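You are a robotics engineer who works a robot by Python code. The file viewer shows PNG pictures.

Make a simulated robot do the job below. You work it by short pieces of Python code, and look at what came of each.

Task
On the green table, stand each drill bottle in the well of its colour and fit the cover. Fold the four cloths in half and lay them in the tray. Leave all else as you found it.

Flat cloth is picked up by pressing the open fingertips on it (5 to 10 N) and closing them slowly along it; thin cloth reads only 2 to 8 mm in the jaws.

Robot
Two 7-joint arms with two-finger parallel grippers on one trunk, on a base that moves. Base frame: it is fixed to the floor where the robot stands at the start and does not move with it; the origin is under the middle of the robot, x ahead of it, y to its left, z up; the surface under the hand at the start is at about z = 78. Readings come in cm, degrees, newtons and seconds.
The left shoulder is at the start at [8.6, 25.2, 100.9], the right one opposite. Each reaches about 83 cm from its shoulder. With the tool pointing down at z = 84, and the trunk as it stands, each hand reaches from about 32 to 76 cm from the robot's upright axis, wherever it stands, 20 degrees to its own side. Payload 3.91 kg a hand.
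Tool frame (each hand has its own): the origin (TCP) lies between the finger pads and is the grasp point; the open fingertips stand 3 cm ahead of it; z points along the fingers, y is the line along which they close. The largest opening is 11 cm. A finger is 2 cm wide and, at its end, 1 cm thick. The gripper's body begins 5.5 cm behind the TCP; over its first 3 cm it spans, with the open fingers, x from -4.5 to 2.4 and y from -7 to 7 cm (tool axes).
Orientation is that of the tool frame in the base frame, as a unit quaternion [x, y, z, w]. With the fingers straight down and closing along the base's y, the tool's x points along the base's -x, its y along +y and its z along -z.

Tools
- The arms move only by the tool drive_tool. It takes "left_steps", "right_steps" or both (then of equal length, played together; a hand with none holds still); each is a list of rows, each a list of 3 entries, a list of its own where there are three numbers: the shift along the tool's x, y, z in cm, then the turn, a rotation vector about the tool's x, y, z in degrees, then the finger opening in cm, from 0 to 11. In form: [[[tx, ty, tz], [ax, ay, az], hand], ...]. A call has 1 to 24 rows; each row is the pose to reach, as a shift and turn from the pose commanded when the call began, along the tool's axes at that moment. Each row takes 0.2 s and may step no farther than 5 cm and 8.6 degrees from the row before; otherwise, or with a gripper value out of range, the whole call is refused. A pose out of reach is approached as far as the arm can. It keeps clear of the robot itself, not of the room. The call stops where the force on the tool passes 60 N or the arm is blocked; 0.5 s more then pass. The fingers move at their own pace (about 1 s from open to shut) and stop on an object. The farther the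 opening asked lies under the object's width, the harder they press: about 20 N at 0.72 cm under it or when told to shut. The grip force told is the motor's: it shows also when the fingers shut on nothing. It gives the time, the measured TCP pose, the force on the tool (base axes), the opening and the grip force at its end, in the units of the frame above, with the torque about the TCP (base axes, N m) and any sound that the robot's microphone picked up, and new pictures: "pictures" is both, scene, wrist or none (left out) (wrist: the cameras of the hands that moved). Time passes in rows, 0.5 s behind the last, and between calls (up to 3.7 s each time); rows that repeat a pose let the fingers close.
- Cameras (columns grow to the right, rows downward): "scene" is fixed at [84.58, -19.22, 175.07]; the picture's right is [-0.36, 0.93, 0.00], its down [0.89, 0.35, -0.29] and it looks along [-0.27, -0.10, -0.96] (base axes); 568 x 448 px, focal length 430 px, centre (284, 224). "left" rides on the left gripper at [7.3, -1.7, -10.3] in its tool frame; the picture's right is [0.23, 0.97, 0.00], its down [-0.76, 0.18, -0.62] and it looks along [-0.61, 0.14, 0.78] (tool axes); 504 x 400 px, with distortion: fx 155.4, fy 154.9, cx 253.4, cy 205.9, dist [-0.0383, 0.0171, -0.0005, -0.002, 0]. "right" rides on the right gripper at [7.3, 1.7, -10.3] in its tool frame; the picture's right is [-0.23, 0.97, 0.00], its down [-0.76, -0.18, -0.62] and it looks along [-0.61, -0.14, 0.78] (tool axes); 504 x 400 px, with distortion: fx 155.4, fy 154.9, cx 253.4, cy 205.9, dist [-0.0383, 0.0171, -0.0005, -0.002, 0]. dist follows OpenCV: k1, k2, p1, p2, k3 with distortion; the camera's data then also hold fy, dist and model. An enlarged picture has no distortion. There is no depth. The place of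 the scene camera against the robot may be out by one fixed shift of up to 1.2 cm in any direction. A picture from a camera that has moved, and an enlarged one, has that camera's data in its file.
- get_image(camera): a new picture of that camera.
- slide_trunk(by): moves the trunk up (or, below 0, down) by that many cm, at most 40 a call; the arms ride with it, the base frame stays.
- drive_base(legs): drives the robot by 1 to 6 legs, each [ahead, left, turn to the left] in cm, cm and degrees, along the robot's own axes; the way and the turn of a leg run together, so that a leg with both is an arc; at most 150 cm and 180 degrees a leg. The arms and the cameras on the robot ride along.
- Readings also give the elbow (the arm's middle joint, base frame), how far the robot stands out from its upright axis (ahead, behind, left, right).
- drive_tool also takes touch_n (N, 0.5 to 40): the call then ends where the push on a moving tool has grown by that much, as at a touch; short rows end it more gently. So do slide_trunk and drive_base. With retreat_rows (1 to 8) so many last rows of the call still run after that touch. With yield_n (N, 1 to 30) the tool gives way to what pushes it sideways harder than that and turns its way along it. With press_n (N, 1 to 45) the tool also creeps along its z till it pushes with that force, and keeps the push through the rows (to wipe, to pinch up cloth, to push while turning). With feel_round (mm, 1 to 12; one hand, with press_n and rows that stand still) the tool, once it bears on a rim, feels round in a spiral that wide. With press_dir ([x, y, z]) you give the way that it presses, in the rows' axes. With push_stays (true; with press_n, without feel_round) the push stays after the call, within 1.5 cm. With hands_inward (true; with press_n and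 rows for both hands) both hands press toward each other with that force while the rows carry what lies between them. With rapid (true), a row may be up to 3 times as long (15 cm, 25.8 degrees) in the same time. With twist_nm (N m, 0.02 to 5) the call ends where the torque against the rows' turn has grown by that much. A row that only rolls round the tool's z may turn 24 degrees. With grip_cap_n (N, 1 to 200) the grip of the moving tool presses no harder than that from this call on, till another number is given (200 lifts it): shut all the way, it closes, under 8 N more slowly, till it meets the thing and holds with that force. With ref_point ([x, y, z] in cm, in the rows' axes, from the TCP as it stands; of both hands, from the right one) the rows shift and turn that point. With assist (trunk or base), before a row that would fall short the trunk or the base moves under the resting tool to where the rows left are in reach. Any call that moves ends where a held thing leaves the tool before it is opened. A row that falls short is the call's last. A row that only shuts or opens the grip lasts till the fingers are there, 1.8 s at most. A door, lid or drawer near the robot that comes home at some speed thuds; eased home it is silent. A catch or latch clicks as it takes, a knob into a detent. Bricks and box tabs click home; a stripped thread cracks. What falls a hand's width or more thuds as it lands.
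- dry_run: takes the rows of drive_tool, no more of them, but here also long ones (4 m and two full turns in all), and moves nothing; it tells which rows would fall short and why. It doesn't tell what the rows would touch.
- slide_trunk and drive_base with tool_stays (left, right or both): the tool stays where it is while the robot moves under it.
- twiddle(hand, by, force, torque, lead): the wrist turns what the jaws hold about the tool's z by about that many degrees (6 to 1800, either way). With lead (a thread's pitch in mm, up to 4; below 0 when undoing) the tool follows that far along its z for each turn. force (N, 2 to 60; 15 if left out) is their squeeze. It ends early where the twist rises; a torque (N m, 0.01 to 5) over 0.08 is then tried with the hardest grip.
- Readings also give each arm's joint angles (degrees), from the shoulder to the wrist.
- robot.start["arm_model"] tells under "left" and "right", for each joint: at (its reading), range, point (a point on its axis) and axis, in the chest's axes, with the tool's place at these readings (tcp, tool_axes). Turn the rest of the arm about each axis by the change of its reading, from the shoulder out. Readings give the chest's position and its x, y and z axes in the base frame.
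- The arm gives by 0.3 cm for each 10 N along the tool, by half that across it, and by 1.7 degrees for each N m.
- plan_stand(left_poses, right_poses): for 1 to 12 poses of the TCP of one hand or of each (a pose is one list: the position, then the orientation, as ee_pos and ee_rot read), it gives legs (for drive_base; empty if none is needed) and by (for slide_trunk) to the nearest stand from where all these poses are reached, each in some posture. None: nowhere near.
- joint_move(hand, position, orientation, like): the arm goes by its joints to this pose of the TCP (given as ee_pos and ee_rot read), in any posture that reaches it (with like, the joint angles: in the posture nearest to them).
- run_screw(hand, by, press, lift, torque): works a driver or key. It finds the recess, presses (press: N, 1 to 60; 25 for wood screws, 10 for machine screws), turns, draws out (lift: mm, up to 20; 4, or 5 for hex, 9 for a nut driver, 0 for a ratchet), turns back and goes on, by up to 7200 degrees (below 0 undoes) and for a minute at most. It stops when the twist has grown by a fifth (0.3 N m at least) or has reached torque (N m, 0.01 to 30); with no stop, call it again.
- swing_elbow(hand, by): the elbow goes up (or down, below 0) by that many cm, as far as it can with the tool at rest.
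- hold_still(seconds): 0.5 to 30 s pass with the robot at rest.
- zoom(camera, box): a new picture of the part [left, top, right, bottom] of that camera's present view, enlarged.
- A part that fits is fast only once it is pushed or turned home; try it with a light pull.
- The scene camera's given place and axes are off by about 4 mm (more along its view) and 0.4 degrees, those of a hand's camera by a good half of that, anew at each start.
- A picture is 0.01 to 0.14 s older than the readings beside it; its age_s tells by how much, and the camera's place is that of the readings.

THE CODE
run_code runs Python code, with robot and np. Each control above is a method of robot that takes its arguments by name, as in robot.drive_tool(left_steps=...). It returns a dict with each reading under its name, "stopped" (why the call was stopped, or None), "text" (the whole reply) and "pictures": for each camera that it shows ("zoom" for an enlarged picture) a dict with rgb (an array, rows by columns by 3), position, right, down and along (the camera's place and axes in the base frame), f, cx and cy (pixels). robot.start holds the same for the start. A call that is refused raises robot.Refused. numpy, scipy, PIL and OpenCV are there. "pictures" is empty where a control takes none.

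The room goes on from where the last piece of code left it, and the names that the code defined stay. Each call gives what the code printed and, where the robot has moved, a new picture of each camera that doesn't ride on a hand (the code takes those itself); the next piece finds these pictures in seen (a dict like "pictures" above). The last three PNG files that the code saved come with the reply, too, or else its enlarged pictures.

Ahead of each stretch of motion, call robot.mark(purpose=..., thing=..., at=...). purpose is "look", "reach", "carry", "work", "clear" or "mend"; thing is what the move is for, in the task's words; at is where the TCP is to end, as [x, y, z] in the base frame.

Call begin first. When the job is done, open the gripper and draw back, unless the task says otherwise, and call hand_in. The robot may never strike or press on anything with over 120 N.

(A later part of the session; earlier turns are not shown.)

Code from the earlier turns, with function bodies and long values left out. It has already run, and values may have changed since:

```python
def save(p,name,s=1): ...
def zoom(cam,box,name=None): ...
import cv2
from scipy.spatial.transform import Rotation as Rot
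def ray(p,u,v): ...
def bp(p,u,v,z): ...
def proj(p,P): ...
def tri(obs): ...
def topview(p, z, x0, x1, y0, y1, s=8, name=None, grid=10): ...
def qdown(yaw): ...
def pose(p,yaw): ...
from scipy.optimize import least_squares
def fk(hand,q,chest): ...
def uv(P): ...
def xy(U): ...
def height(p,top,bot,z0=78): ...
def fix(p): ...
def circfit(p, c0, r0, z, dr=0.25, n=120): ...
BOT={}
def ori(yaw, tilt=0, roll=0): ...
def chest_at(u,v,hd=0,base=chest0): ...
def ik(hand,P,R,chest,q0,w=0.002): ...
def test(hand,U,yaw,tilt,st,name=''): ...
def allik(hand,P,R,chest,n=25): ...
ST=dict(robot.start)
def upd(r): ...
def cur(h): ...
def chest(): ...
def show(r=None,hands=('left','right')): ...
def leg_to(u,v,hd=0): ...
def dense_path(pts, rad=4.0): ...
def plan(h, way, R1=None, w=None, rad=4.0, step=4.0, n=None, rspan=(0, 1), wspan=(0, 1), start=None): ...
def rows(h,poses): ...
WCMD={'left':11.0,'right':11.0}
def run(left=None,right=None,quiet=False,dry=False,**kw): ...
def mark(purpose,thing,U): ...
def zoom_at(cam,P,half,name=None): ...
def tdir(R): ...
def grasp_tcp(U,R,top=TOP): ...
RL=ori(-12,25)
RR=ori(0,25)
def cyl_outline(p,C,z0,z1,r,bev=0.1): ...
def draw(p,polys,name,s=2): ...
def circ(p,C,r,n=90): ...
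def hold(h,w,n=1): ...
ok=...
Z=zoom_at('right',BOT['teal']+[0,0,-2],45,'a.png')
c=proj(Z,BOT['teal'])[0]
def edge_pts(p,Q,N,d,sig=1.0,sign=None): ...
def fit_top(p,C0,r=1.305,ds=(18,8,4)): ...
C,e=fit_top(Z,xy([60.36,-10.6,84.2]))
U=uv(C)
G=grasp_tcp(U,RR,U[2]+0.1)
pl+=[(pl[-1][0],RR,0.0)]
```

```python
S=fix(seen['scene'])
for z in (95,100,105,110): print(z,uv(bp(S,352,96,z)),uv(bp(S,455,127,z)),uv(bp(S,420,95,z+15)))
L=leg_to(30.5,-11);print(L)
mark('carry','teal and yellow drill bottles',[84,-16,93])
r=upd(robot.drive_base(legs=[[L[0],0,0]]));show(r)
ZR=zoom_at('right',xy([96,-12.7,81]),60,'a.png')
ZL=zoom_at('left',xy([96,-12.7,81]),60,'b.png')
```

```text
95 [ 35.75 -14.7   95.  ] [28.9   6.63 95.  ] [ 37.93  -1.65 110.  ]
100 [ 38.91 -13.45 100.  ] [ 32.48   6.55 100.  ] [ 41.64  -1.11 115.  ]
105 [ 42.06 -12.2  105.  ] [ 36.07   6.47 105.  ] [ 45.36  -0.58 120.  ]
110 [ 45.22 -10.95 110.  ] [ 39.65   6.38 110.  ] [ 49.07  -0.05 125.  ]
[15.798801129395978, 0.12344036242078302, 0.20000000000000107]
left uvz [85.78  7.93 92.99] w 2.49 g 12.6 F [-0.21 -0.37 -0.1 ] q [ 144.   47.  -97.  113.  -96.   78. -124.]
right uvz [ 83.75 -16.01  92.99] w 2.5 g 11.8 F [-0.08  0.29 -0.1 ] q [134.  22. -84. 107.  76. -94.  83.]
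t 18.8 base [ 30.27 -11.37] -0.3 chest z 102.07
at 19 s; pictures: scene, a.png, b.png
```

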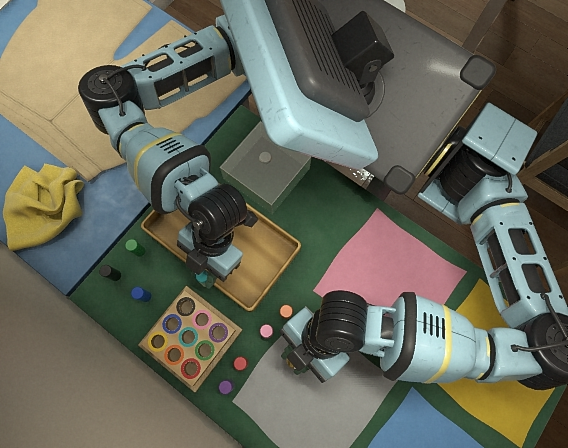

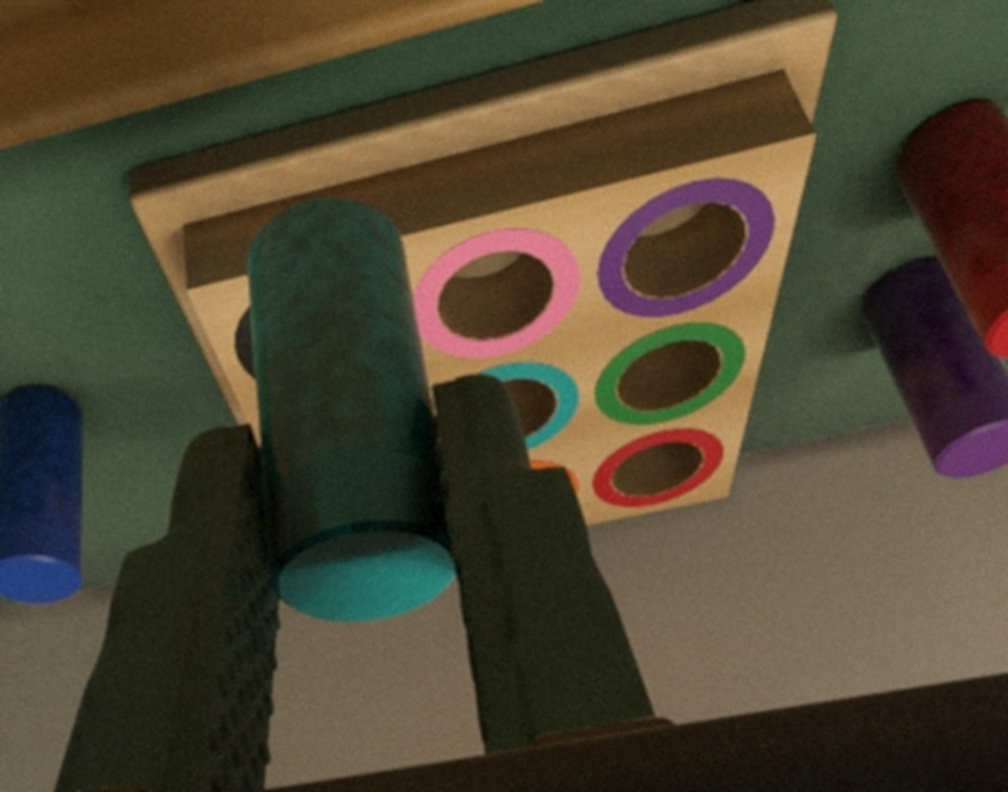

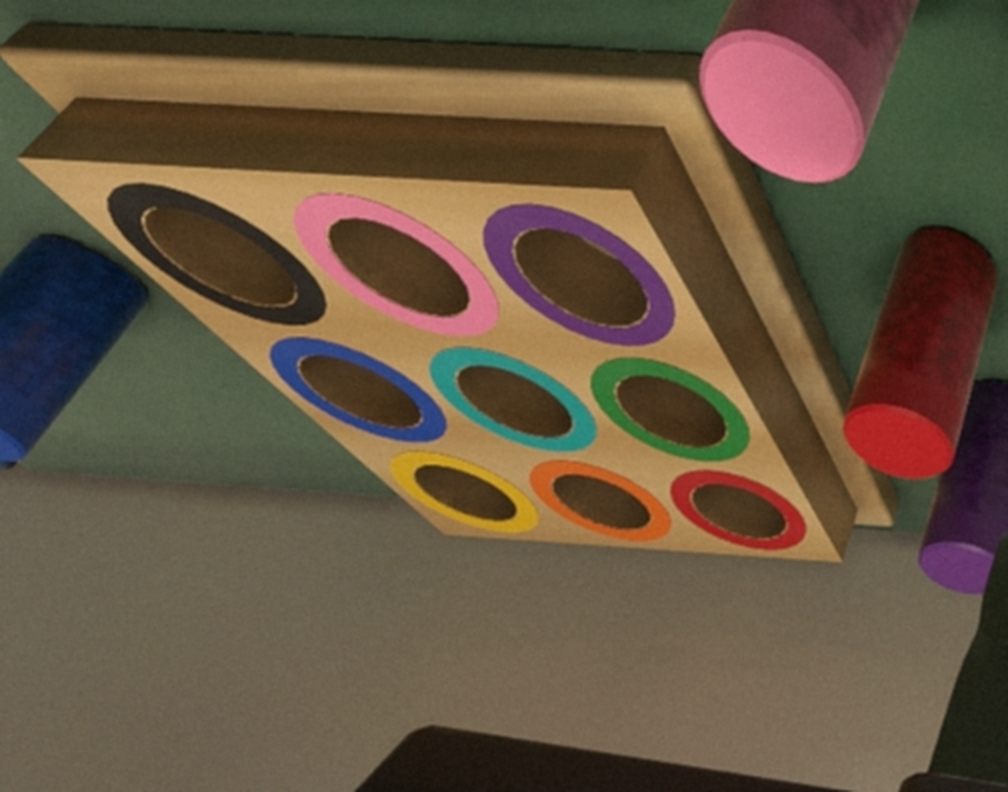

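```python
GRID={'black':(-1,-1),'pink':(-1,0),'purple':(-1,1),'blue':(0,-1),'teal':(0,0),'green':(0,1),'yellow':(1,-1),'orange':(1,0),'red':(1,1)}
PITCH=4.535; GA=np.radians(0.35)
def wellpos(k,C,rv=None):
    a,b=GRID[k]; o=xy([PITCH*(a*np.cos(GA)-b*np.sin(GA)),PITCH*(a*np.sin(GA)+b*np.cos(GA)),0])
    return np.array(C[:3])+o
def normals(Q):
    T=np.roll(Q,-1,0)-np.roll(Q,1,0); N=np.c_[T[:,1],-T[:,0]]; return N/np.linalg.norm(N,axis=1)[:,None]
def finger_polys(h,p,held=True):
    P,R=cur(h); w=ST[h+'_width']/2; out=[]
    for s in (1,-1):
        for (z0,z1,t) in ((3.1,0,1.15),(0.2,-6,1.9)):
            B=np.array([[x,s*y,z] for x in (-1.1,1.1) for y in (w-0.05,w+t) for z in (z0,z1)])
            out.append(cv2.convexHull(proj(p,P+R.apply(B)).astype(np.float32))[:,0,:])
    B=np.array([[x,y,-5.3] for x in (-4.5,2.5) for y in (-7,7)]); 
    return out
def mask_of(p,polys,grow=5):
    M=np.zeros(p['rgb'].shape[:2],np.uint8)
    for q in polys: cv2.fillPoly(M,[np.round(q).astype(np.int32)],1)
    return cv2.dilate(M,np.ones((2*grow+1,2*grow+1),np.uint8)) if grow else M
def vis(M,Q):
    H,W=M.shape; i=np.clip(np.round(Q[:,1]).astype(int),0,H-1); j=np.clip(np.round(Q[:,0]).astype(int),0,W-1)
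    return M[i,j]==0
def fit_stand(p,C0,M=None,rot=False,ds=(12,6,3,2.5),name=None,coarse=True):
    a=np.linspace(0,2*np.pi,72,endpoint=False); ring=np.c_[np.cos(a),np.sin(a),0*a]
    base=np.vstack([wellpos(k,np.zeros(3))+2.06*ring for k in GRID])
    def model(x):
        B=base if not rot else Rot.from_rotvec(np.radians(x[3:6])).apply(base)
        return proj(p,B+x[:3])
    x=np.r_[C0,[0,0,0]] if rot else np.array(C0,float)
    if M is None: M=np.zeros(p['rgb'].shape[:2],np.uint8)
    if coarse:
        img=np.sqrt(cv2.GaussianBlur(p['rgb'].astype(np.float32),(0,0),1.5)+4)*16
        gx=cv2.Sobel(img,cv2.CV_32F,1,0);gy=cv2.Sobel(img,cv2.CV_32F,0,1);gm=np.sqrt((gx**2+gy**2).sum(2));gm=np.minimum(gm,np.percentile(gm,95));gm[M>0]=0
        both=np.vstack([base]+[wellpos(k,np.zeros(3))+1.42*ring for k in GRID]);best=(-1,None)
        for du in np.arange(-1,1.01,0.1):
            for dv in np.arange(-0.8,0.81,0.1):
                for dz in (-0.3,0,0.3):
                    o=xy([du,dv,dz]);Q=proj(p,both+x[:3]+o).astype(np.float32)
                    s=cv2.remap(gm,Q[:,0][None],Q[:,1][None],cv2.INTER_LINEAR).sum()
                    if s>best[0]:best=(s,o)
        x[:3]+=best[1]; ds=(4,3,2.5)
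    for d in ds:
        Q=model(x); N=np.vstack([normals(Q[i*72:(i+1)*72]) for i in range(9)])
        E,g=edge_pts(p,Q,N,d); m=(g>3)&vis(M,Q)
        f=least_squares(lambda y:(((model(y)-E)*N).sum(1))[m],x,loss='cauchy',f_scale=0.5); x=f.x
    if name:
        Q=model(x); draw(p,[Q[i*72:(i+1)*72] for i in range(9)],name)
    return x,round(float(np.median(np.abs(f.fun))),2),int(m.sum())
BR=1.30;BH=6.0
def bottle_pts(p,x,H=BH,r=BR):
    # x: bottom centre, lean (2) ; returns outline points: bottom arc, two sides, top circle
    C=np.array(x[:3]); ax=np.array([np.radians(x[3]),np.radians(x[4]),1.0]); ax/=np.linalg.norm(ax)
    d=p['position']-C; d=d-ax*(d@ax); D=np.linalg.norm(d); e1=d/D; e2=np.cross(ax,e1); t=np.arccos(r/D)
    a=np.linspace(-t,t,50); arc=C+r*(np.cos(a)[:,None]*e1+np.sin(a)[:,None]*e2)
    hs=np.linspace(0.15,H-1.0,40)[:,None]
    s1=C+r*(np.cos(t)*e1+np.sin(t)*e2)+hs*ax; s2=C+r*(np.cos(t)*e1-np.sin(t)*e2)+hs*ax
    a=np.linspace(-np.pi,np.pi,70,endpoint=False); top=C+ax*(H-0.09)+(r+0.005)*(np.cos(a)[:,None]*e1+np.sin(a)[:,None]*e2)
    return [proj(p,q) for q in (arc,s1,s2,top)]
def fit_bottle(p,C0,M=None,ds=(12,6,3,2.5),name=None,H=BH,free=True,wl=0.3):
    x=np.r_[C0,0,0]
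    if M is None: M=np.zeros(p['rgb'].shape[:2],np.uint8)
    for d in ds:
        parts=bottle_pts(p,x,H); Q=np.vstack(parts); Ns=[]
        for q in parts:
            T=np.gradient(q,axis=0); N=np.c_[T[:,1],-T[:,0]]; Ns.append(N/np.linalg.norm(N,axis=1)[:,None])
        N=np.vstack(Ns); E,g=edge_pts(p,Q,N,d); m=(g>3)&vis(M,Q)
        f=least_squares(lambda y:np.r_[(((np.vstack(bottle_pts(p,y,H))-E)*N).sum(1))[m],(wl if free else 100)*y[3:5]],x,loss='cauchy',f_scale=0.6); x=f.x
    if name: draw(p,[cyl_outline(p,x,x[2],x[2]+H,BR)] if False else [np.vstack([q,q[::-1]]) for q in bottle_pts(p,x,H)],name)
    return x,round(float(np.median(np.abs(f.fun))),2),int(m.sum())
def held_guess(h):
    P,R=cur(h); return P+R.apply([0,0,1.7])+[0,0,1.2-BH]
Mf=mask_of(ZR,finger_polys('right',ZR),2)
xb,e,n=fit_bottle(ZR,held_guess('right'),Mf,name='a.png');print('bottle',uv(xb[:3])-uv(cur('right')[0]),uv([*xb[3:5],0]),e,n,'guess',uv(held_guess('right'))-uv(cur('right')[0]))
Mb=mask_of(ZR,finger_polys('right',ZR)+[cyl_outline(ZR,xb,xb[2],xb[2]+BH,BR)],5)
for rot in (False,True):
    x,e,n=fit_stand(ZR,xy([96.08,-12.74,81.3]),Mb,rot=rot,name='b.png');print('R stand',uv(x[:3]),x[3:],e,n)
    x,e,n=fit_stand(ZL,xy([96.08,-12.74,81.0]),None,rot=rot,name='c.png');print('L stand',uv(x[:3]),x[3:],e,n)
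```

```text
bottle [ 0.85  0.22 -6.52] [-0.18  0.2   0.  ] 0.44 136 guess [ 0.72  0.01 -6.34]
R stand [ 96.27 -12.5   81.12] [] 0.49 301
L stand [ 96.24 -12.57  80.97] [] 0.48 648
R stand [ 96.21 -12.52  81.23] [-0.95  0.18 -0.13] 0.03 298
L stand [ 96.27 -12.61  80.94] [-0.28 -0.09  0.  ] 0.47 648
at 19 s; pictures: a.png, b.png, c.png
```

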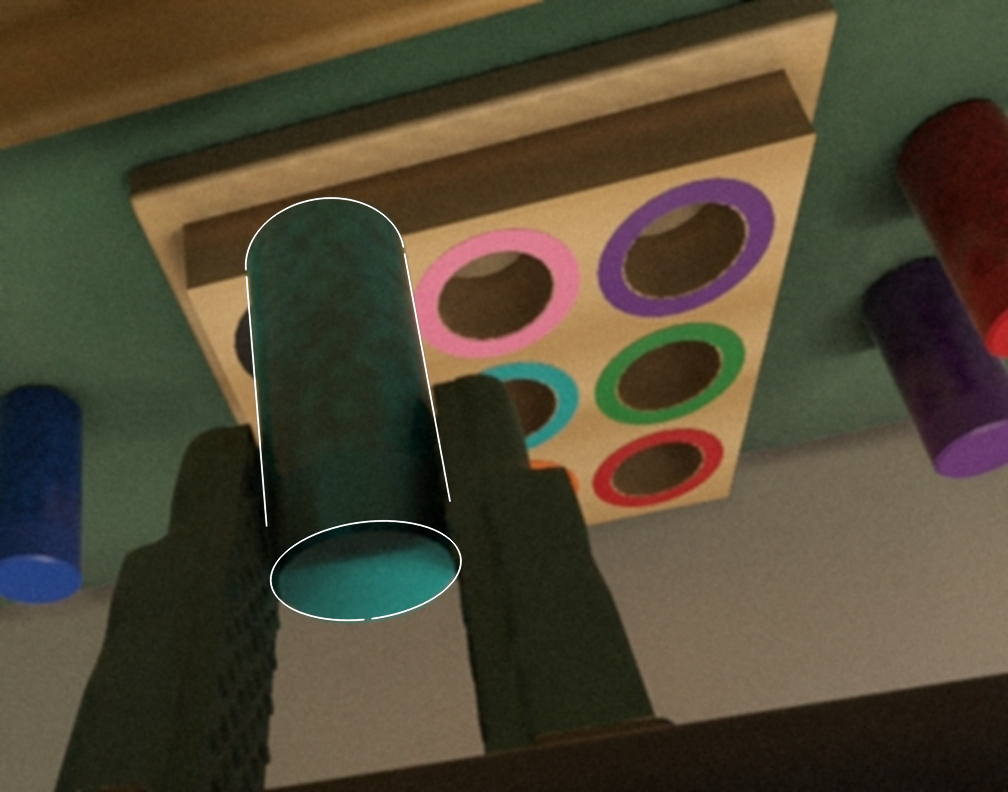

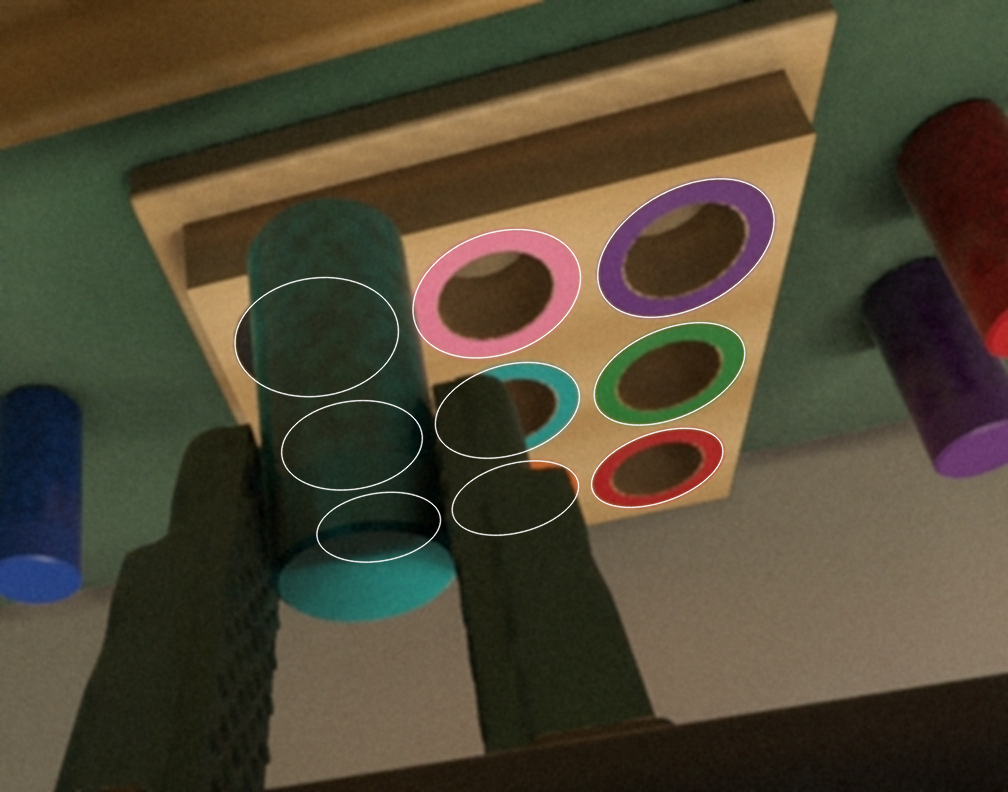

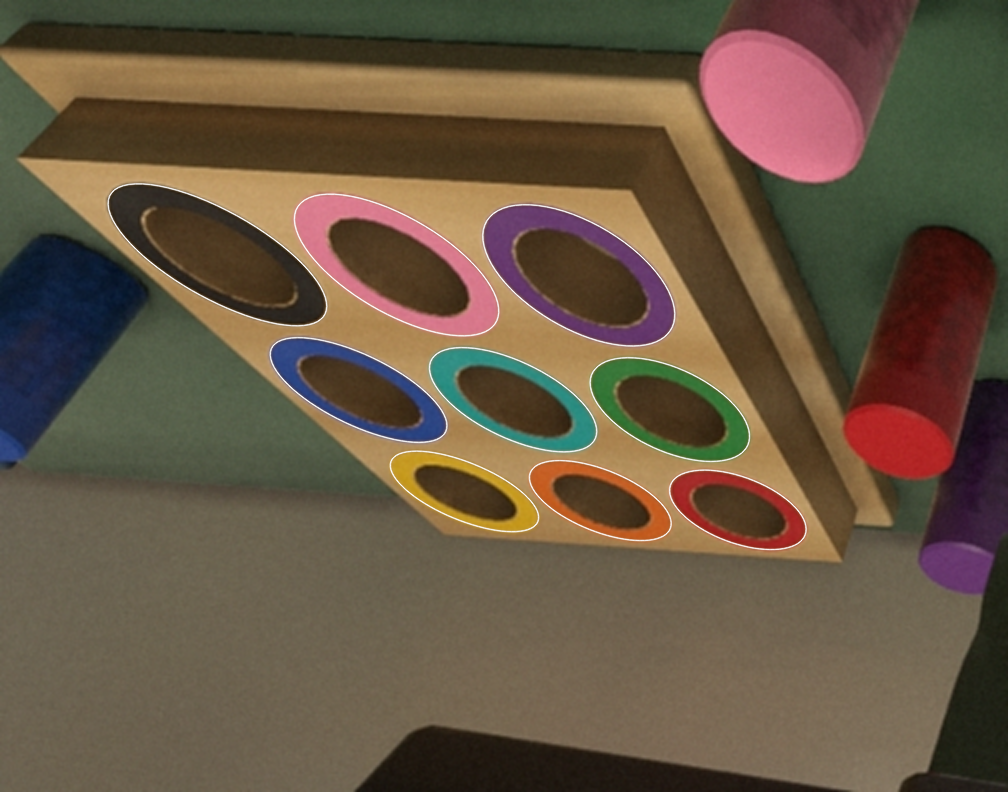

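```python
def fit_standing(p,C0,M=None,ds=(10,5,3)):
    x=np.r_[C0,6.0,1.3]
    def parts(x):
        a=bottle_pts(p,np.r_[x[:3],0,0],x[3],x[4])[:3]; t=bottle_pts(p,np.r_[x[:3],0,0],x[3],1.30)[3]; return a+[t]
    for d in ds:
        ps=parts(x);Q=np.vstack(ps);Ns=[]
        for q in ps:
            T=np.gradient(q,axis=0); N=np.c_[T[:,1],-T[:,0]]; Ns.append(N/np.linalg.norm(N,axis=1)[:,None])
        N=np.vstack(Ns);E,g=edge_pts(p,Q,N,d);m=g>2
        f=least_squares(lambda y:(((np.vstack(parts(y))-E)*N).sum(1))[m],x,loss='cauchy',f_scale=0.6);x=f.x
    return uv(x[:3]),x[3:],np.median(np.abs(f.fun))
np.set_printoptions(precision=3,suppress=True)
print(fit_standing(Z,xy([60.3,-10.6,78.3])))
print(fit_standing(ZL,xy([93.5,-0.25,77.9])))
np.set_printoptions(precision=2,suppress=True)
STAND={'right':xy([96.25,-12.5,81.15]),'left':xy([96.25,-12.58,80.96])}
off=np.array([0.76,0.2,-6.43])
W=uv(wellpos('teal',STAND['right'])); T=W-off+[0,0,0.9]
mark('carry','teal drill bottle',W-off-[0,0,2.2])
r=run(right=plan('right',[T+[0,0,2.5],T],RR,rad=3))
def look_well(h,name='a.png',others=()):
    P,R=cur(h)
    p=zoom_at(h,P+xy([0.7,0,-5.0]),62)
    fp=finger_polys(h,p)
    xb,e,n=fit_bottle(p,held_guess(h),mask_of(p,fp,2))
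    polys=fp+[cyl_outline(p,xb,xb[2],xb[2]+BH,BR)]+[cyl_outline(p,wellpos(k,STAND[h]),STAND[h][2],STAND[h][2]+3.9,1.4) for k in others]
    xs,e2,n2=fit_stand(p,STAND[h],mask_of(p,polys,5))
    a=np.linspace(0,2*np.pi,72)
    draw(p,[np.vstack([q,q[::-1]]) for q in bottle_pts(p,xb)]+[circ(p,wellpos(k,xs),2.06) for k in GRID],name)
    print('bottle off',uv(xb[:3])-uv(P),'lean',uv([*xb[3:5],0])[:2],e,n,'| stand',uv(xs),e2,n2)
    return p,xb,xs
p,xb,xs=look_well('right')
print('well - bottle',uv(wellpos('teal',xs))-uv(xb[:3]))
```

```text
(array([ 60.17 , -10.605,  78.383]), array([6.072, 1.216]), np.float64(0.5396014680600851))
(array([93.287, -0.116, 77.765]), array([6.171, 1.211]), np.float64(0.46865339685375784))
right uvz [ 95.49 -12.65  88.51] w 2.5 g 12.0 F [-0.51  0.69 -0.1 ] q [129.  10. -88.  75.  70. -84.  66.]
t 20.3 base [ 30.32 -11.37] -0.3 chest z 102.15
right joints allow a turn about the tool's z of : [110.0, -240.0]
bottle off [ 0.86  0.25 -6.58] lean [2.49 0.02] 0.49 139 | stand [ 96.06 -12.41  81.41] 0.52 405
well - bottle [-0.29 -0.01 -0.51]
at 20 s; pictures: scene, a.png
```

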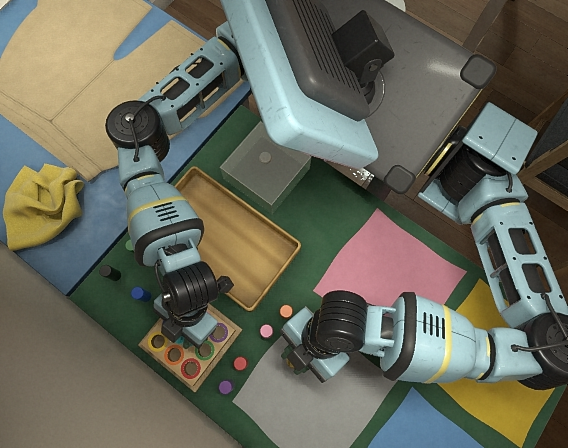

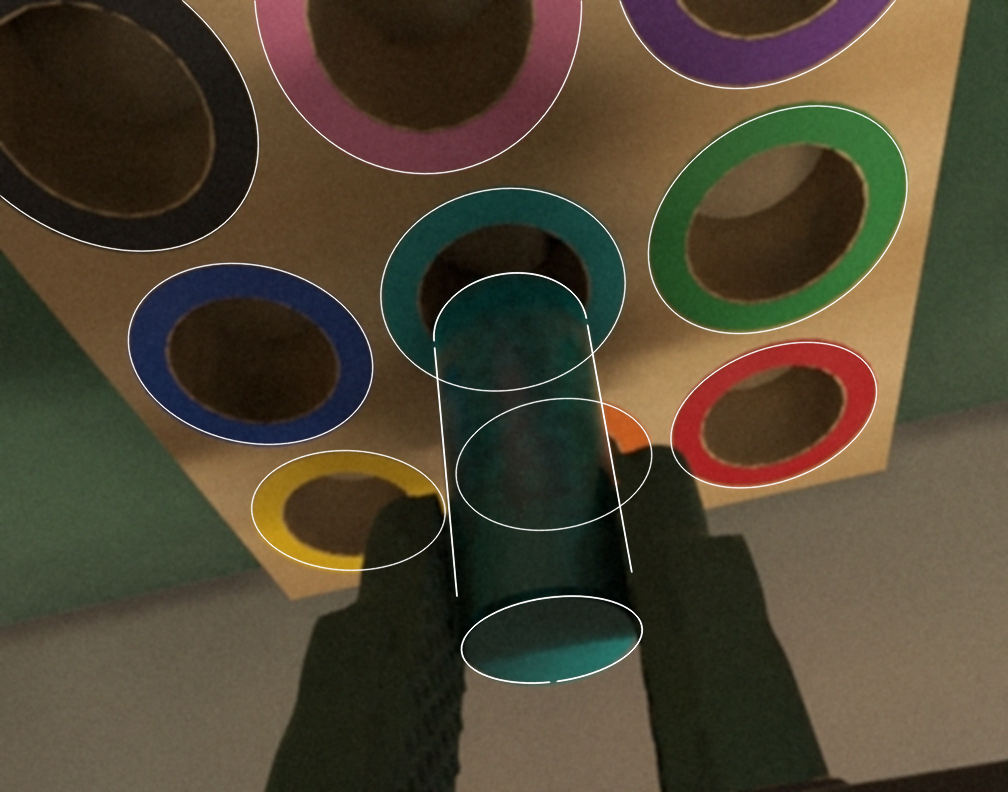

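```python
Wg=wellpos('green',xs)
for d in (1.8,2.0,2.2,2.4):
    print(d,np.round(circ(p,Wg-[0,0,d],1.42,12)*2).tolist())
draw(p,[circ(p,wellpos(k,xs)-[0,0,d],1.42) for d in (0,2.0) for k in ('green','red')],'a.png')
# block and plate heights from the left picture
print('block h',height(ZL,(632/2,190/2),(665/2,128/2),78.96))
for z in (78.76,78.96,79.16): print(z,uv(bp(ZL,665/2,128/2,z)),uv(bp(ZL,688/2,82/2,z)),uv(bp(ZL,632/2,190/2,80.96)))
```

```text
1.8 [[773.0, 224.0], [809.0, 197.0], [832.0, 159.0], [835.0, 119.0], [814.0, 87.0], [774.0, 76.0], [727.0, 89.0], [689.0, 122.0], [670.0, 163.0], [673.0, 201.0], [696.0, 227.0], [732.0, 235.0]]
2.0 [[770.0, 217.0], [806.0, 190.0], [829.0, 152.0], [832.0, 111.0], [811.0, 80.0], [771.0, 68.0], [724.0, 81.0], [686.0, 114.0], [668.0, 156.0], [671.0, 194.0], [694.0, 219.0], [730.0, 227.0]]
2.2 [[768.0, 210.0], [804.0, 183.0], [827.0, 145.0], [829.0, 104.0], [808.0, 72.0], [768.0, 61.0], [722.0, 74.0], [684.0, 107.0], [666.0, 149.0], [669.0, 187.0], [692.0, 212.0], [728.0, 220.0]]
2.4 [[766.0, 203.0], [801.0, 176.0], [824.0, 137.0], [826.0, 97.0], [805.0, 65.0], [766.0, 54.0], [720.0, 67.0], [682.0, 100.0], [664.0, 141.0], [668.0, 179.0], [691.0, 205.0], [726.0, 213.0]]
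block h (np.float64(2.1), np.float64(0.007433692863789299), array([ 84.23, -29.26,  78.96]))
78.76 [89.15 -5.52 78.76] [88.04 -4.46 78.76] [89.08 -5.46 80.96]
78.96 [89.   -5.38 78.96] [87.91 -4.34 78.96] [89.08 -5.46 80.96]
79.16 [88.86 -5.24 79.16] [87.77 -4.21 79.16] [89.08 -5.46 80.96]
at 20 s; pictures: a.png
```

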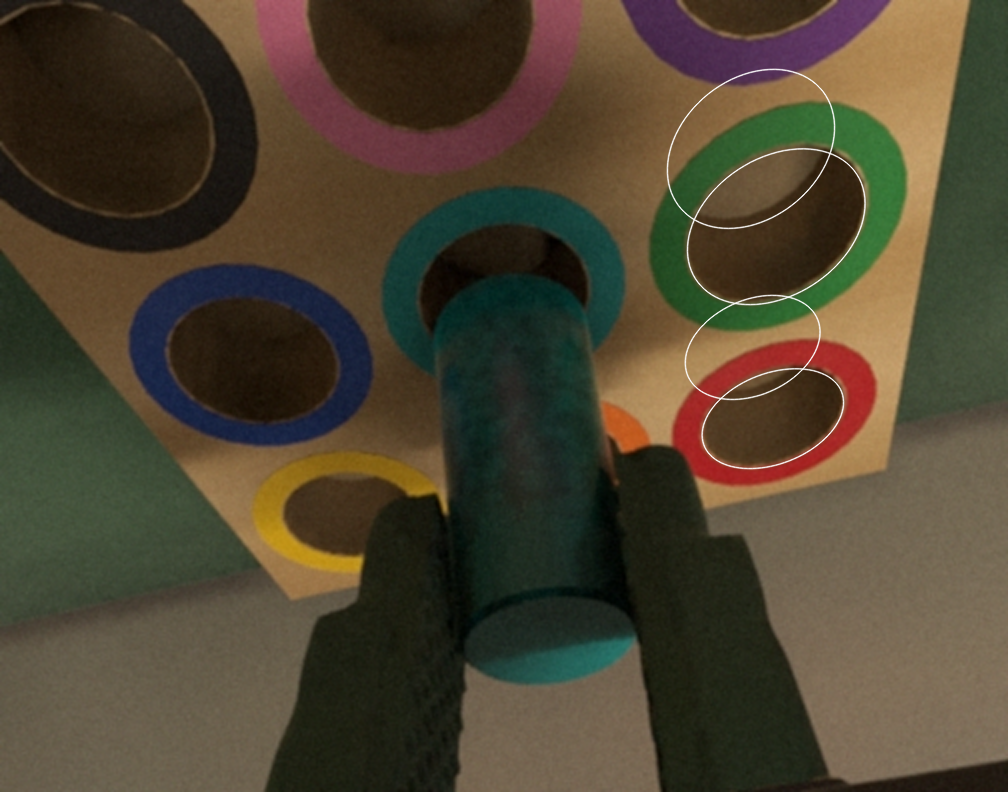

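```python
polys=finger_polys('right',p)+[cyl_outline(p,xb,xb[2],xb[2]+BH,BR)]
x,e,n=fit_stand(p,xs,mask_of(p,polys,5),rot=True,coarse=False,ds=(5,3,2.5));print(uv(x[:3]),x[3:],e,n)
W=uv(x[:3])
def insert(h,T,R,zrim,depth=2.15):
    # T: TCP (table frame) with the bottle's bottom at the rim
    P0=uv(cur(h)[0]); ps=[]
    z=P0[2]; zs=[]
    while z>T[2]-depth-0.25:
        dz=0.25 if (z>T[2]-0.3 or z<T[2]-depth+0.6) else 0.45
        z-=dz; zs.append(z)
    for i,z in enumerate(zs):
        k=min(1,(i+1)/1.5); ps.append((xy([P0[0]+(T[0]-P0[0])*k,P0[1]+(T[1]-P0[1])*k,z]),R,0.0))
    r=run(**{h:ps},touch_n=4.0)
    print('depth',round(T[2]-uv(cur(h)[0])[2],2))
    return r
T=W-np.array([0.76,0.22,-6.44]);print(T)
r=insert('right',T,RR,W[2])
p2=zoom_at('right',cur('right')[0]+xy([0.7,0,-4.0]),50,'a.png')
```

```text
[ 96.06 -12.4   81.4 ] [-0.5   0.17  0.1 ] 0.47 404
[ 95.3  -12.62  87.84]
STOPPED: stopped in row 9 (right hand): the force on the tool changed by as much as was asked; the commanded pose now lies on the row's line, as far along as the tool got
right uvz [ 95.3  -12.65  86.22] w 2.48 g 11.5 F [-0.55  0.47  0.8 ] q [127.  10. -88.  76.  68. -82.  67.]
t 22.6 base [ 30.32 -11.37] -0.3 chest z 102.14
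right joints allow a turn about the tool's z of : [140.0, -240.0]
stopped in row 9 (right hand) : the force on the tool changed by as much as was asked; the commanded pose now lies on the row's line, as far along as the tool got
depth 1.62
at 23 s; pictures: scene, a.png
```

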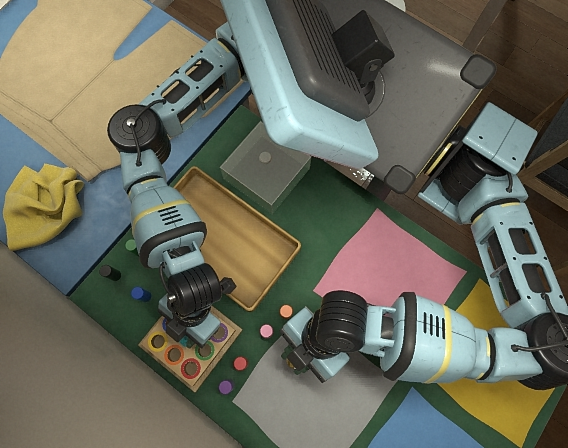

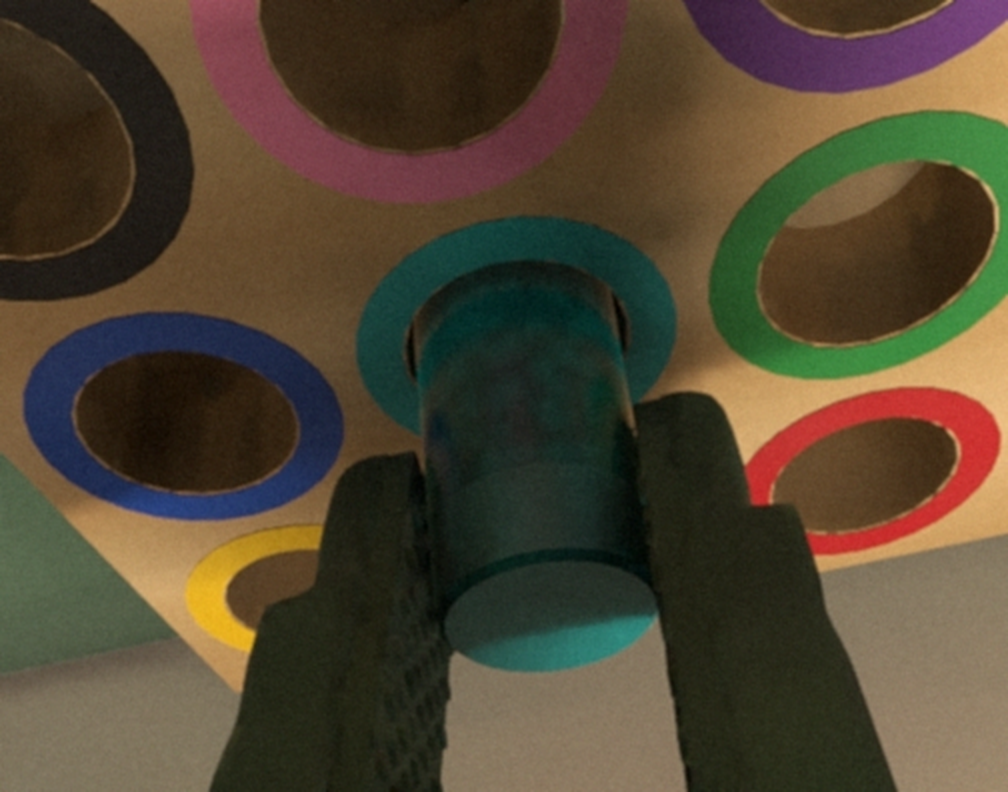

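```python
P,R=cur('right')
polys=finger_polys('right',p2)+[cyl_outline(p2,wellpos('teal',xs),81.3,85.6,1.35)]
x,e,n=fit_stand(p2,xs,mask_of(p2,polys,5),rot=True,coarse=False,ds=(8,5,3,2.5));print(uv(x[:3]),x[3:],e,n)
for z in (85.4,85.6,85.8):
    C,r_,e=circfit(p2,(275,306),1.23,z,0.06);print(uv(C),r_,e)
print(bp(p2,283,335,85.8), uv(P))
draw(p2,[circ(p2,x[:3]+[0,0,4.3],1.21),circ(p2,x[:3],1.42),circ(p2,wellpos('green',x)-[0,0,2.0],1.42),circ(p2,wellpos('green',x),1.42)],'a.png')
```

```text
[ 96.06 -12.39  81.42] [-0.48  0.16  0.16] 0.04 321
[ 96.12 -12.42  85.4 ] 1.3097799857999874 0.022109303784426992
[ 95.79 -12.38  85.6 ] 1.275274506024602 0.019765317050541298
[ 95.47 -12.34  85.8 ] 1.2420403728796412 0.017743404372723814
[ 89.82 -38.11  85.8 ] [ 95.3  -12.65  86.22]
at 23 s; pictures: a.png
```

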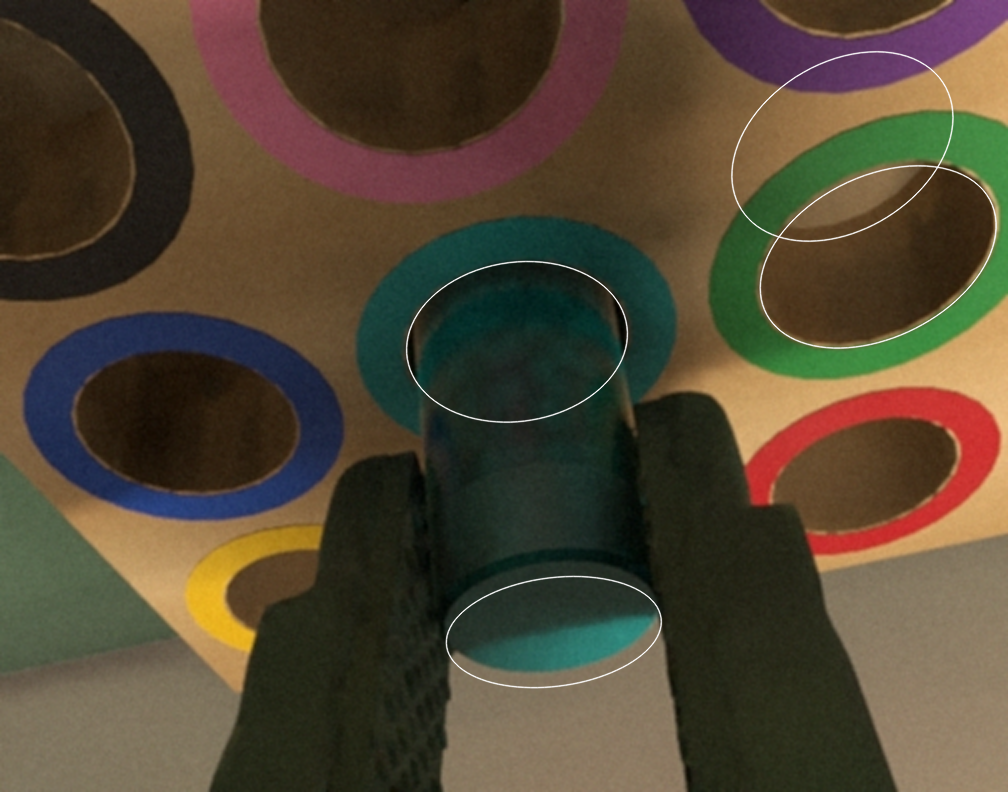

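```python
BH=6.1
def release_rows(h,w=3.4):
    P,R=cur(h); WCMD[h]=w; return [(P,R,w)]
mark('clear','teal drill bottle',uv(cur('right')[0])+[0,0,4])
r=run(right=release_rows('right'),quiet=True)
U=uv(cur('right')[0])
Gg=grasp_tcp(uv(BOT['green']),RR,84.3)
pr=plan('right',[U+[0,0,6.0],[Gg[0]+1,Gg[1]+6,92],Gg+[-1,0,5]],RR,4.6,rad=[2.5,4],wspan=(0.2,0.7),step=3.5)
W=uv(wellpos('yellow',STAND['left']));offL=np.array([0.8,-0.1,-6.6]);T=W-offL+[0,0,0.9]
pl=plan('left',[T+[0,0.5,5],T],RL,rad=3,step=3.5)
pl=hold('left',0.0,4)+pl
print(len(pr),len(pl))
run(left=pl,right=pr,dry=True)
mark('carry','yellow drill bottle',W-offL-[0,0,2.1])
r=run(left=pl,right=pr)
PLACED=['teal']
def look_well(h,key,name='a.png'):
    P,R=cur(h)
    p=zoom_at(h,P+xy([0.0,0,-5.0]),66)
    fp=finger_polys(h,p)
    xb,e,n=fit_bottle(p,held_guess(h)+xy([0.1,0,-0.15]),mask_of(p,fp,2),H=BH,wl=1.5)
    polys=fp+[cyl_outline(p,xb,xb[2],xb[2]+BH,BR)]+[cyl_outline(p,wellpos(k,STAND[h]),STAND[h][2],STAND[h][2]+4.1,1.45) for k in PLACED]
    xs,e2,n2=fit_stand(p,STAND[h],mask_of(p,polys,5),rot=True)
    Rm=Rot.from_rotvec(np.radians(xs[3:]))
    Wp={k:xs[:3]+Rm.apply(wellpos(k,np.zeros(3))) for k in GRID}
    draw(p,[np.vstack([q,q[::-1]]) for q in bottle_pts(p,xb,BH)]+[circ(p,Wp[k],2.06) for k in GRID],name)
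    print('bottle off',uv(xb[:3])-uv(P),'lean',uv([*xb[3:5],0])[:2],e,n,'| stand',uv(xs[:3]),xs[3:],e2,n2)
    print('well - bottle',uv(Wp[key])-uv(xb[:3]))
    return p,xb,xs,Wp[key]
p,xb,xs,Wk=look_well('left','yellow')
```

```text
11 16
every row is in reach
left uvz [100.05 -16.96  88.46] w 2.49 g 13.0 F [-0.33 -0.3  -0.3 ] q [ 133.   -6.  -96.   48.  -97.   72. -135.]
right uvz [ 86.89 -34.9   89.63] w 4.58 g 0.1 F [-0.23  0.45  0.3 ] q [128.  51. -84. 113.  73. -85.  61.]
t 26.9 base [ 30.32 -11.37] -0.3 chest z 102.17
left joints allow a turn about the tool's z of : [30.0, -310.0]
right joints allow a turn about the tool's z of : [110.0, -230.0]
bottle off [ 0.87 -0.04 -6.64] lean [ 2.26 -0.37] 0.48 130 | stand [ 96.39 -12.11  80.81] [-0.05 -0.32  0.07] 0.03 161
well - bottle [ 0.04  0.38 -0.98]
at 27 s; pictures: scene, a.png
```

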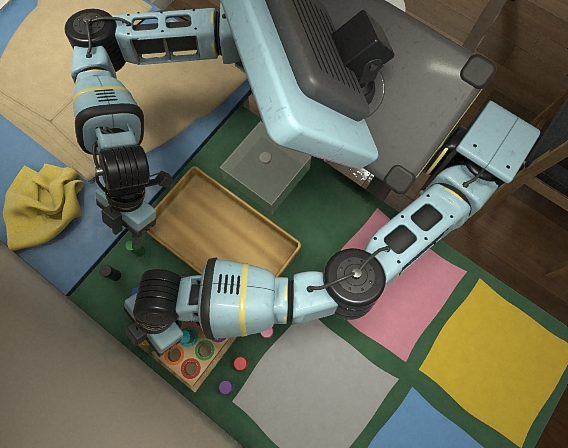

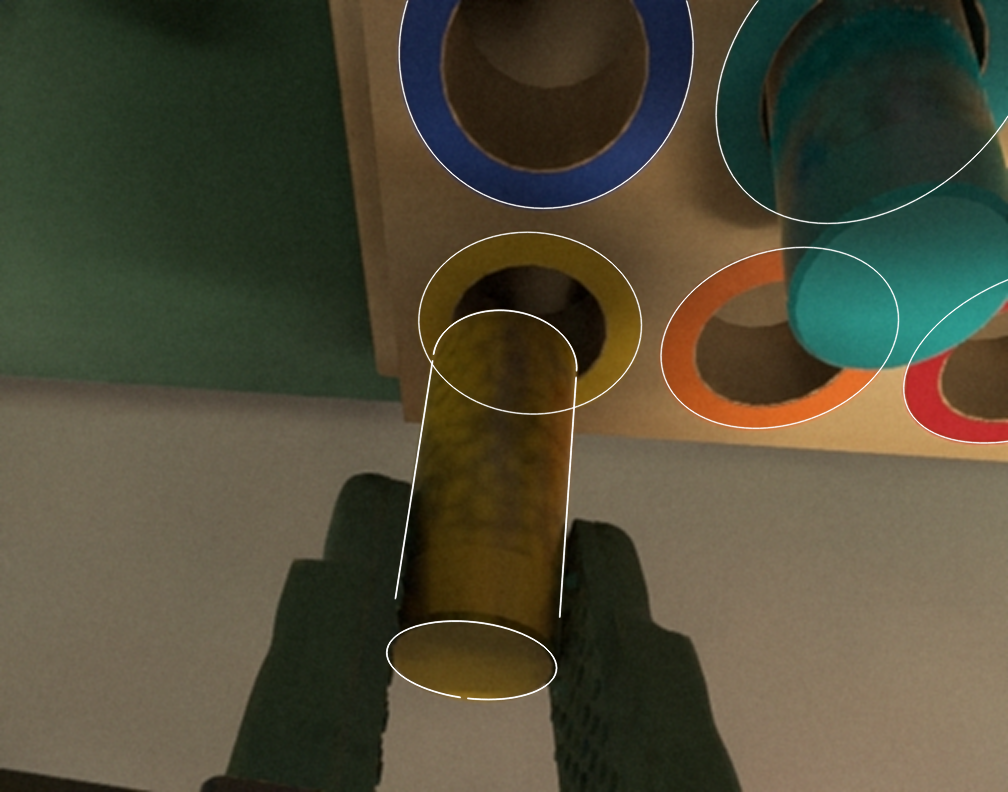

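```python
def insert(h,T,R,depth=2.05):
    P0=uv(cur(h)[0]); ps=[]; z=P0[2]; zs=[]
    while z>T[2]-depth-0.25:
        dz=0.25 if (z>T[2]-0.3 or z<T[2]-depth+0.8) else 0.45
        z-=dz; zs.append(z)
    for i,z in enumerate(zs):
        k=min(1,(i+1)/1.5); ps.append((xy([P0[0]+(T[0]-P0[0])*k,P0[1]+(T[1]-P0[1])*k,z]),R,0.0))
    r=run(**{h:ps},touch_n=4.0,quiet=True)
    d=T[2]-uv(cur(h)[0])[2]; print('depth',round(d,2),'at',uv(cur(h)[0]),'F',uv(ST[h+'_wrist_force']))
    return d
T=uv(cur('left')[0])+uv(Wk)-uv(xb[:3])+[0.07,0,0]
d=insert('left',T,RL)
p2=zoom_at('left',cur('left')[0]+xy([0.7,0,-4.0]),50,'a.png')
```

```text
STOPPED: stopped in row 12 (left hand): the force on the tool changed by as much as was asked; the commanded pose now lies on the row's line, as far along as the tool got
left uvz [100.12 -16.63  85.32] w 2.48 g 12.4 F [-0.15 -0.56  0.3 ] q [ 130.   -5.  -97.   49.  -99.   69. -134.]
t 30.1 base [ 30.32 -11.37] -0.3 chest z 102.16
left joints allow a turn about the tool's z of : [30.0, -310.0]
stopped in row 12 (left hand) : the force on the tool changed by as much as was asked; the commanded pose now lies on the row's line, as far along as the tool got
depth 2.16 at [100.12 -16.63  85.32] F [-0.15 -0.56  0.3 ]
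at 30 s; pictures: scene, a.png
```

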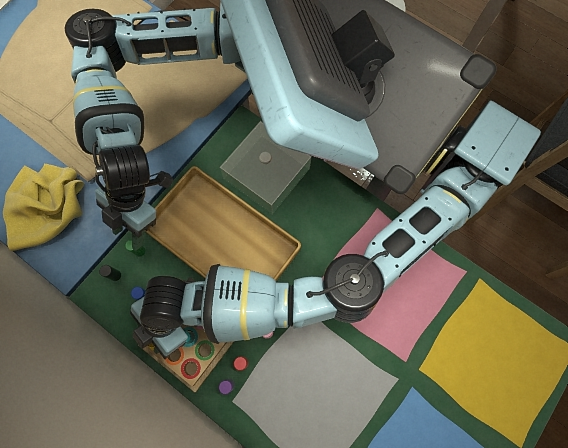

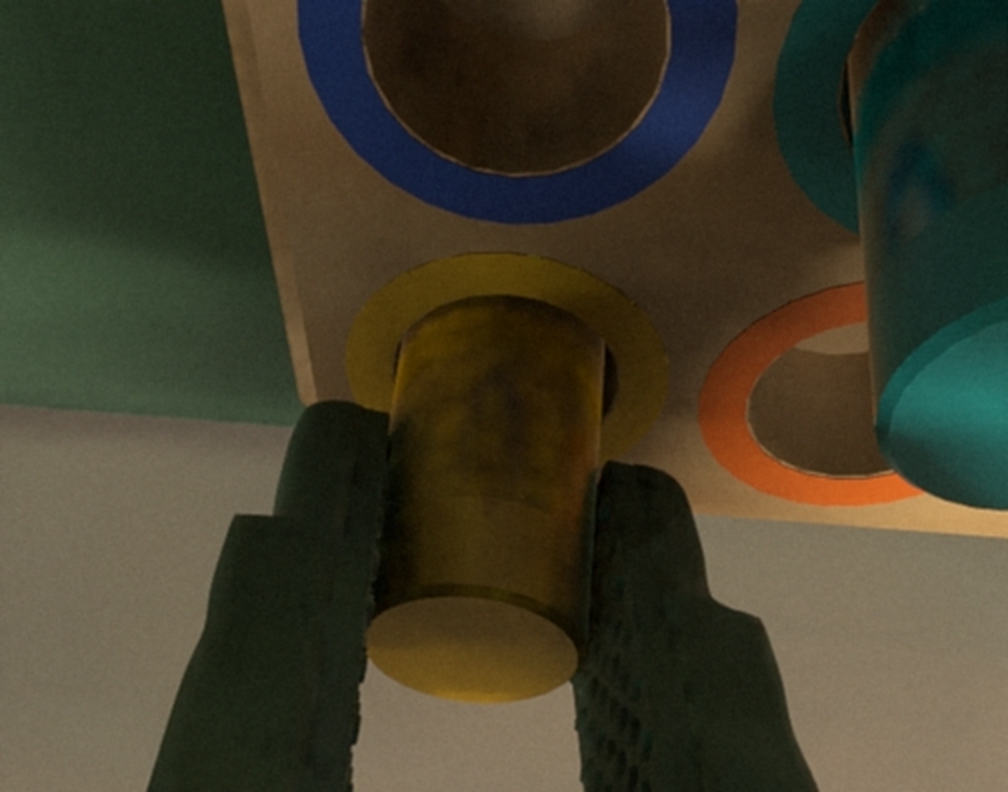

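```python
PLACED.append('yellow')
ORI={'left':RL,'right':RR}
TOPZ={'left':83.85,'right':84.3}
BOFF={'left':np.array([0.1,0.2,0]),'right':np.array([-0.1,0.05,0])}
def release_to(h,done,key):
    R=ORI[h]
    mark('clear',done+' drill bottle',uv(cur(h)[0])+[0,0,4])
    run(**{h:release_rows(h)},quiet=True)
    U=uv(cur(h)[0]); G=grasp_tcp(uv(BOT[key])+BOFF[h],R,TOPZ[h]); Hh=G+[-1,0,5]
    d=Hh-U; d[2]=0; d/=np.linalg.norm(d)
    mid=Hh-2.5*d; mid[2]=TOPZ[h]+7.0
    mark('reach',key+' drill bottle',G)
    return run(**{h:plan(h,[[U[0],U[1],TOPZ[h]+7.0],mid,Hh],R,4.6,rad=[2.0,3],wspan=(0.25,0.75),step=3.5)})
def see_bottle(h,key,name='b.png'):
    C0=xy(uv(BOT[key])+BOFF[h]); C0[2]=TOPZ[h]-0.1
    p=zoom_at(h,C0+[0,0,-2],48)
    best=None
    for du in (-0.4,0,0.4):
        for dv in (-0.3,0,0.3):
            C,e=fit_top(p,C0+xy([du,dv,0]),ds=(12,6,3))
            Q=circ(p,C,1.305,120); E,g=edge_pts(p,Q,normals(Q),2.5); sc=np.minimum(g,25).mean()
            if best is None or sc>best[0]: best=(sc,C,e)
    sc,C,e=best
    draw(p,[cyl_outline(p,C,C[2]+0.1-BH,C[2]+0.1,BR)],name)
    print(key,'seen',uv(C),'expected',uv(C0),round(e,2),round(sc,1))
    return uv(C),uv(C0)
def pick(h,key,U):
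    R=ORI[h]; G=grasp_tcp(U,R,U[2]+0.1)
    pl=plan(h,[G],R,4.6,n=4); pl+=[(pl[-1][0],R,0.0)]
    mark('reach',key+' drill bottle',G)
    r=run(**{h:pl},grip_cap_n=14)
    return 2.3<ST[h+'_width']<2.8 and not r['stopped']
HOFF={'left':np.array([0.8,-0.04,-6.64]),'right':np.array([0.8,0.23,-6.7])}
def carry(h,key):
    R=ORI[h]; U=uv(cur(h)[0]); W=uv(wellpos(key,STAND[h])); T=W-HOFF[h]+[0,0,0.9]
    zt=T[2]+4.6
    mark('carry',key+' drill bottle',T-[0,0,3])
    return run(**{h:plan(h,[[U[0],U[1],zt+0.3],[T[0],T[1],zt+0.3],T],R,0.0,rad=[2.5,2.0],step=3.5)})
STAND['left']=xy([96.35,-12.25,80.85])
release_to('left','yellow','orange')
U,U0=see_bottle('left','orange')
if np.linalg.norm((U-U0)[:2])<0.6 and abs(U[2]-U0[2])<0.5:
    if pick('left','orange',U):
        carry('left','orange'); p,xb,xs,Wk=look_well('left','orange')
```

```text
left uvz [77.89  1.22 89.11] w 4.58 g 0.1 F [-0.4  -0.42 -0.3 ] q [ 141.   41.  -97.  128. -103.   79. -102.]
t 33.4 base [ 30.32 -11.37] -0.3 chest z 102.13
left joints allow a turn about the tool's z of : [70.0, -280.0]
orange seen [80.35  0.82 83.1 ] expected [79.56  0.92 83.75] 0.48 23.3
at 33 s; pictures: scene, b.png
```

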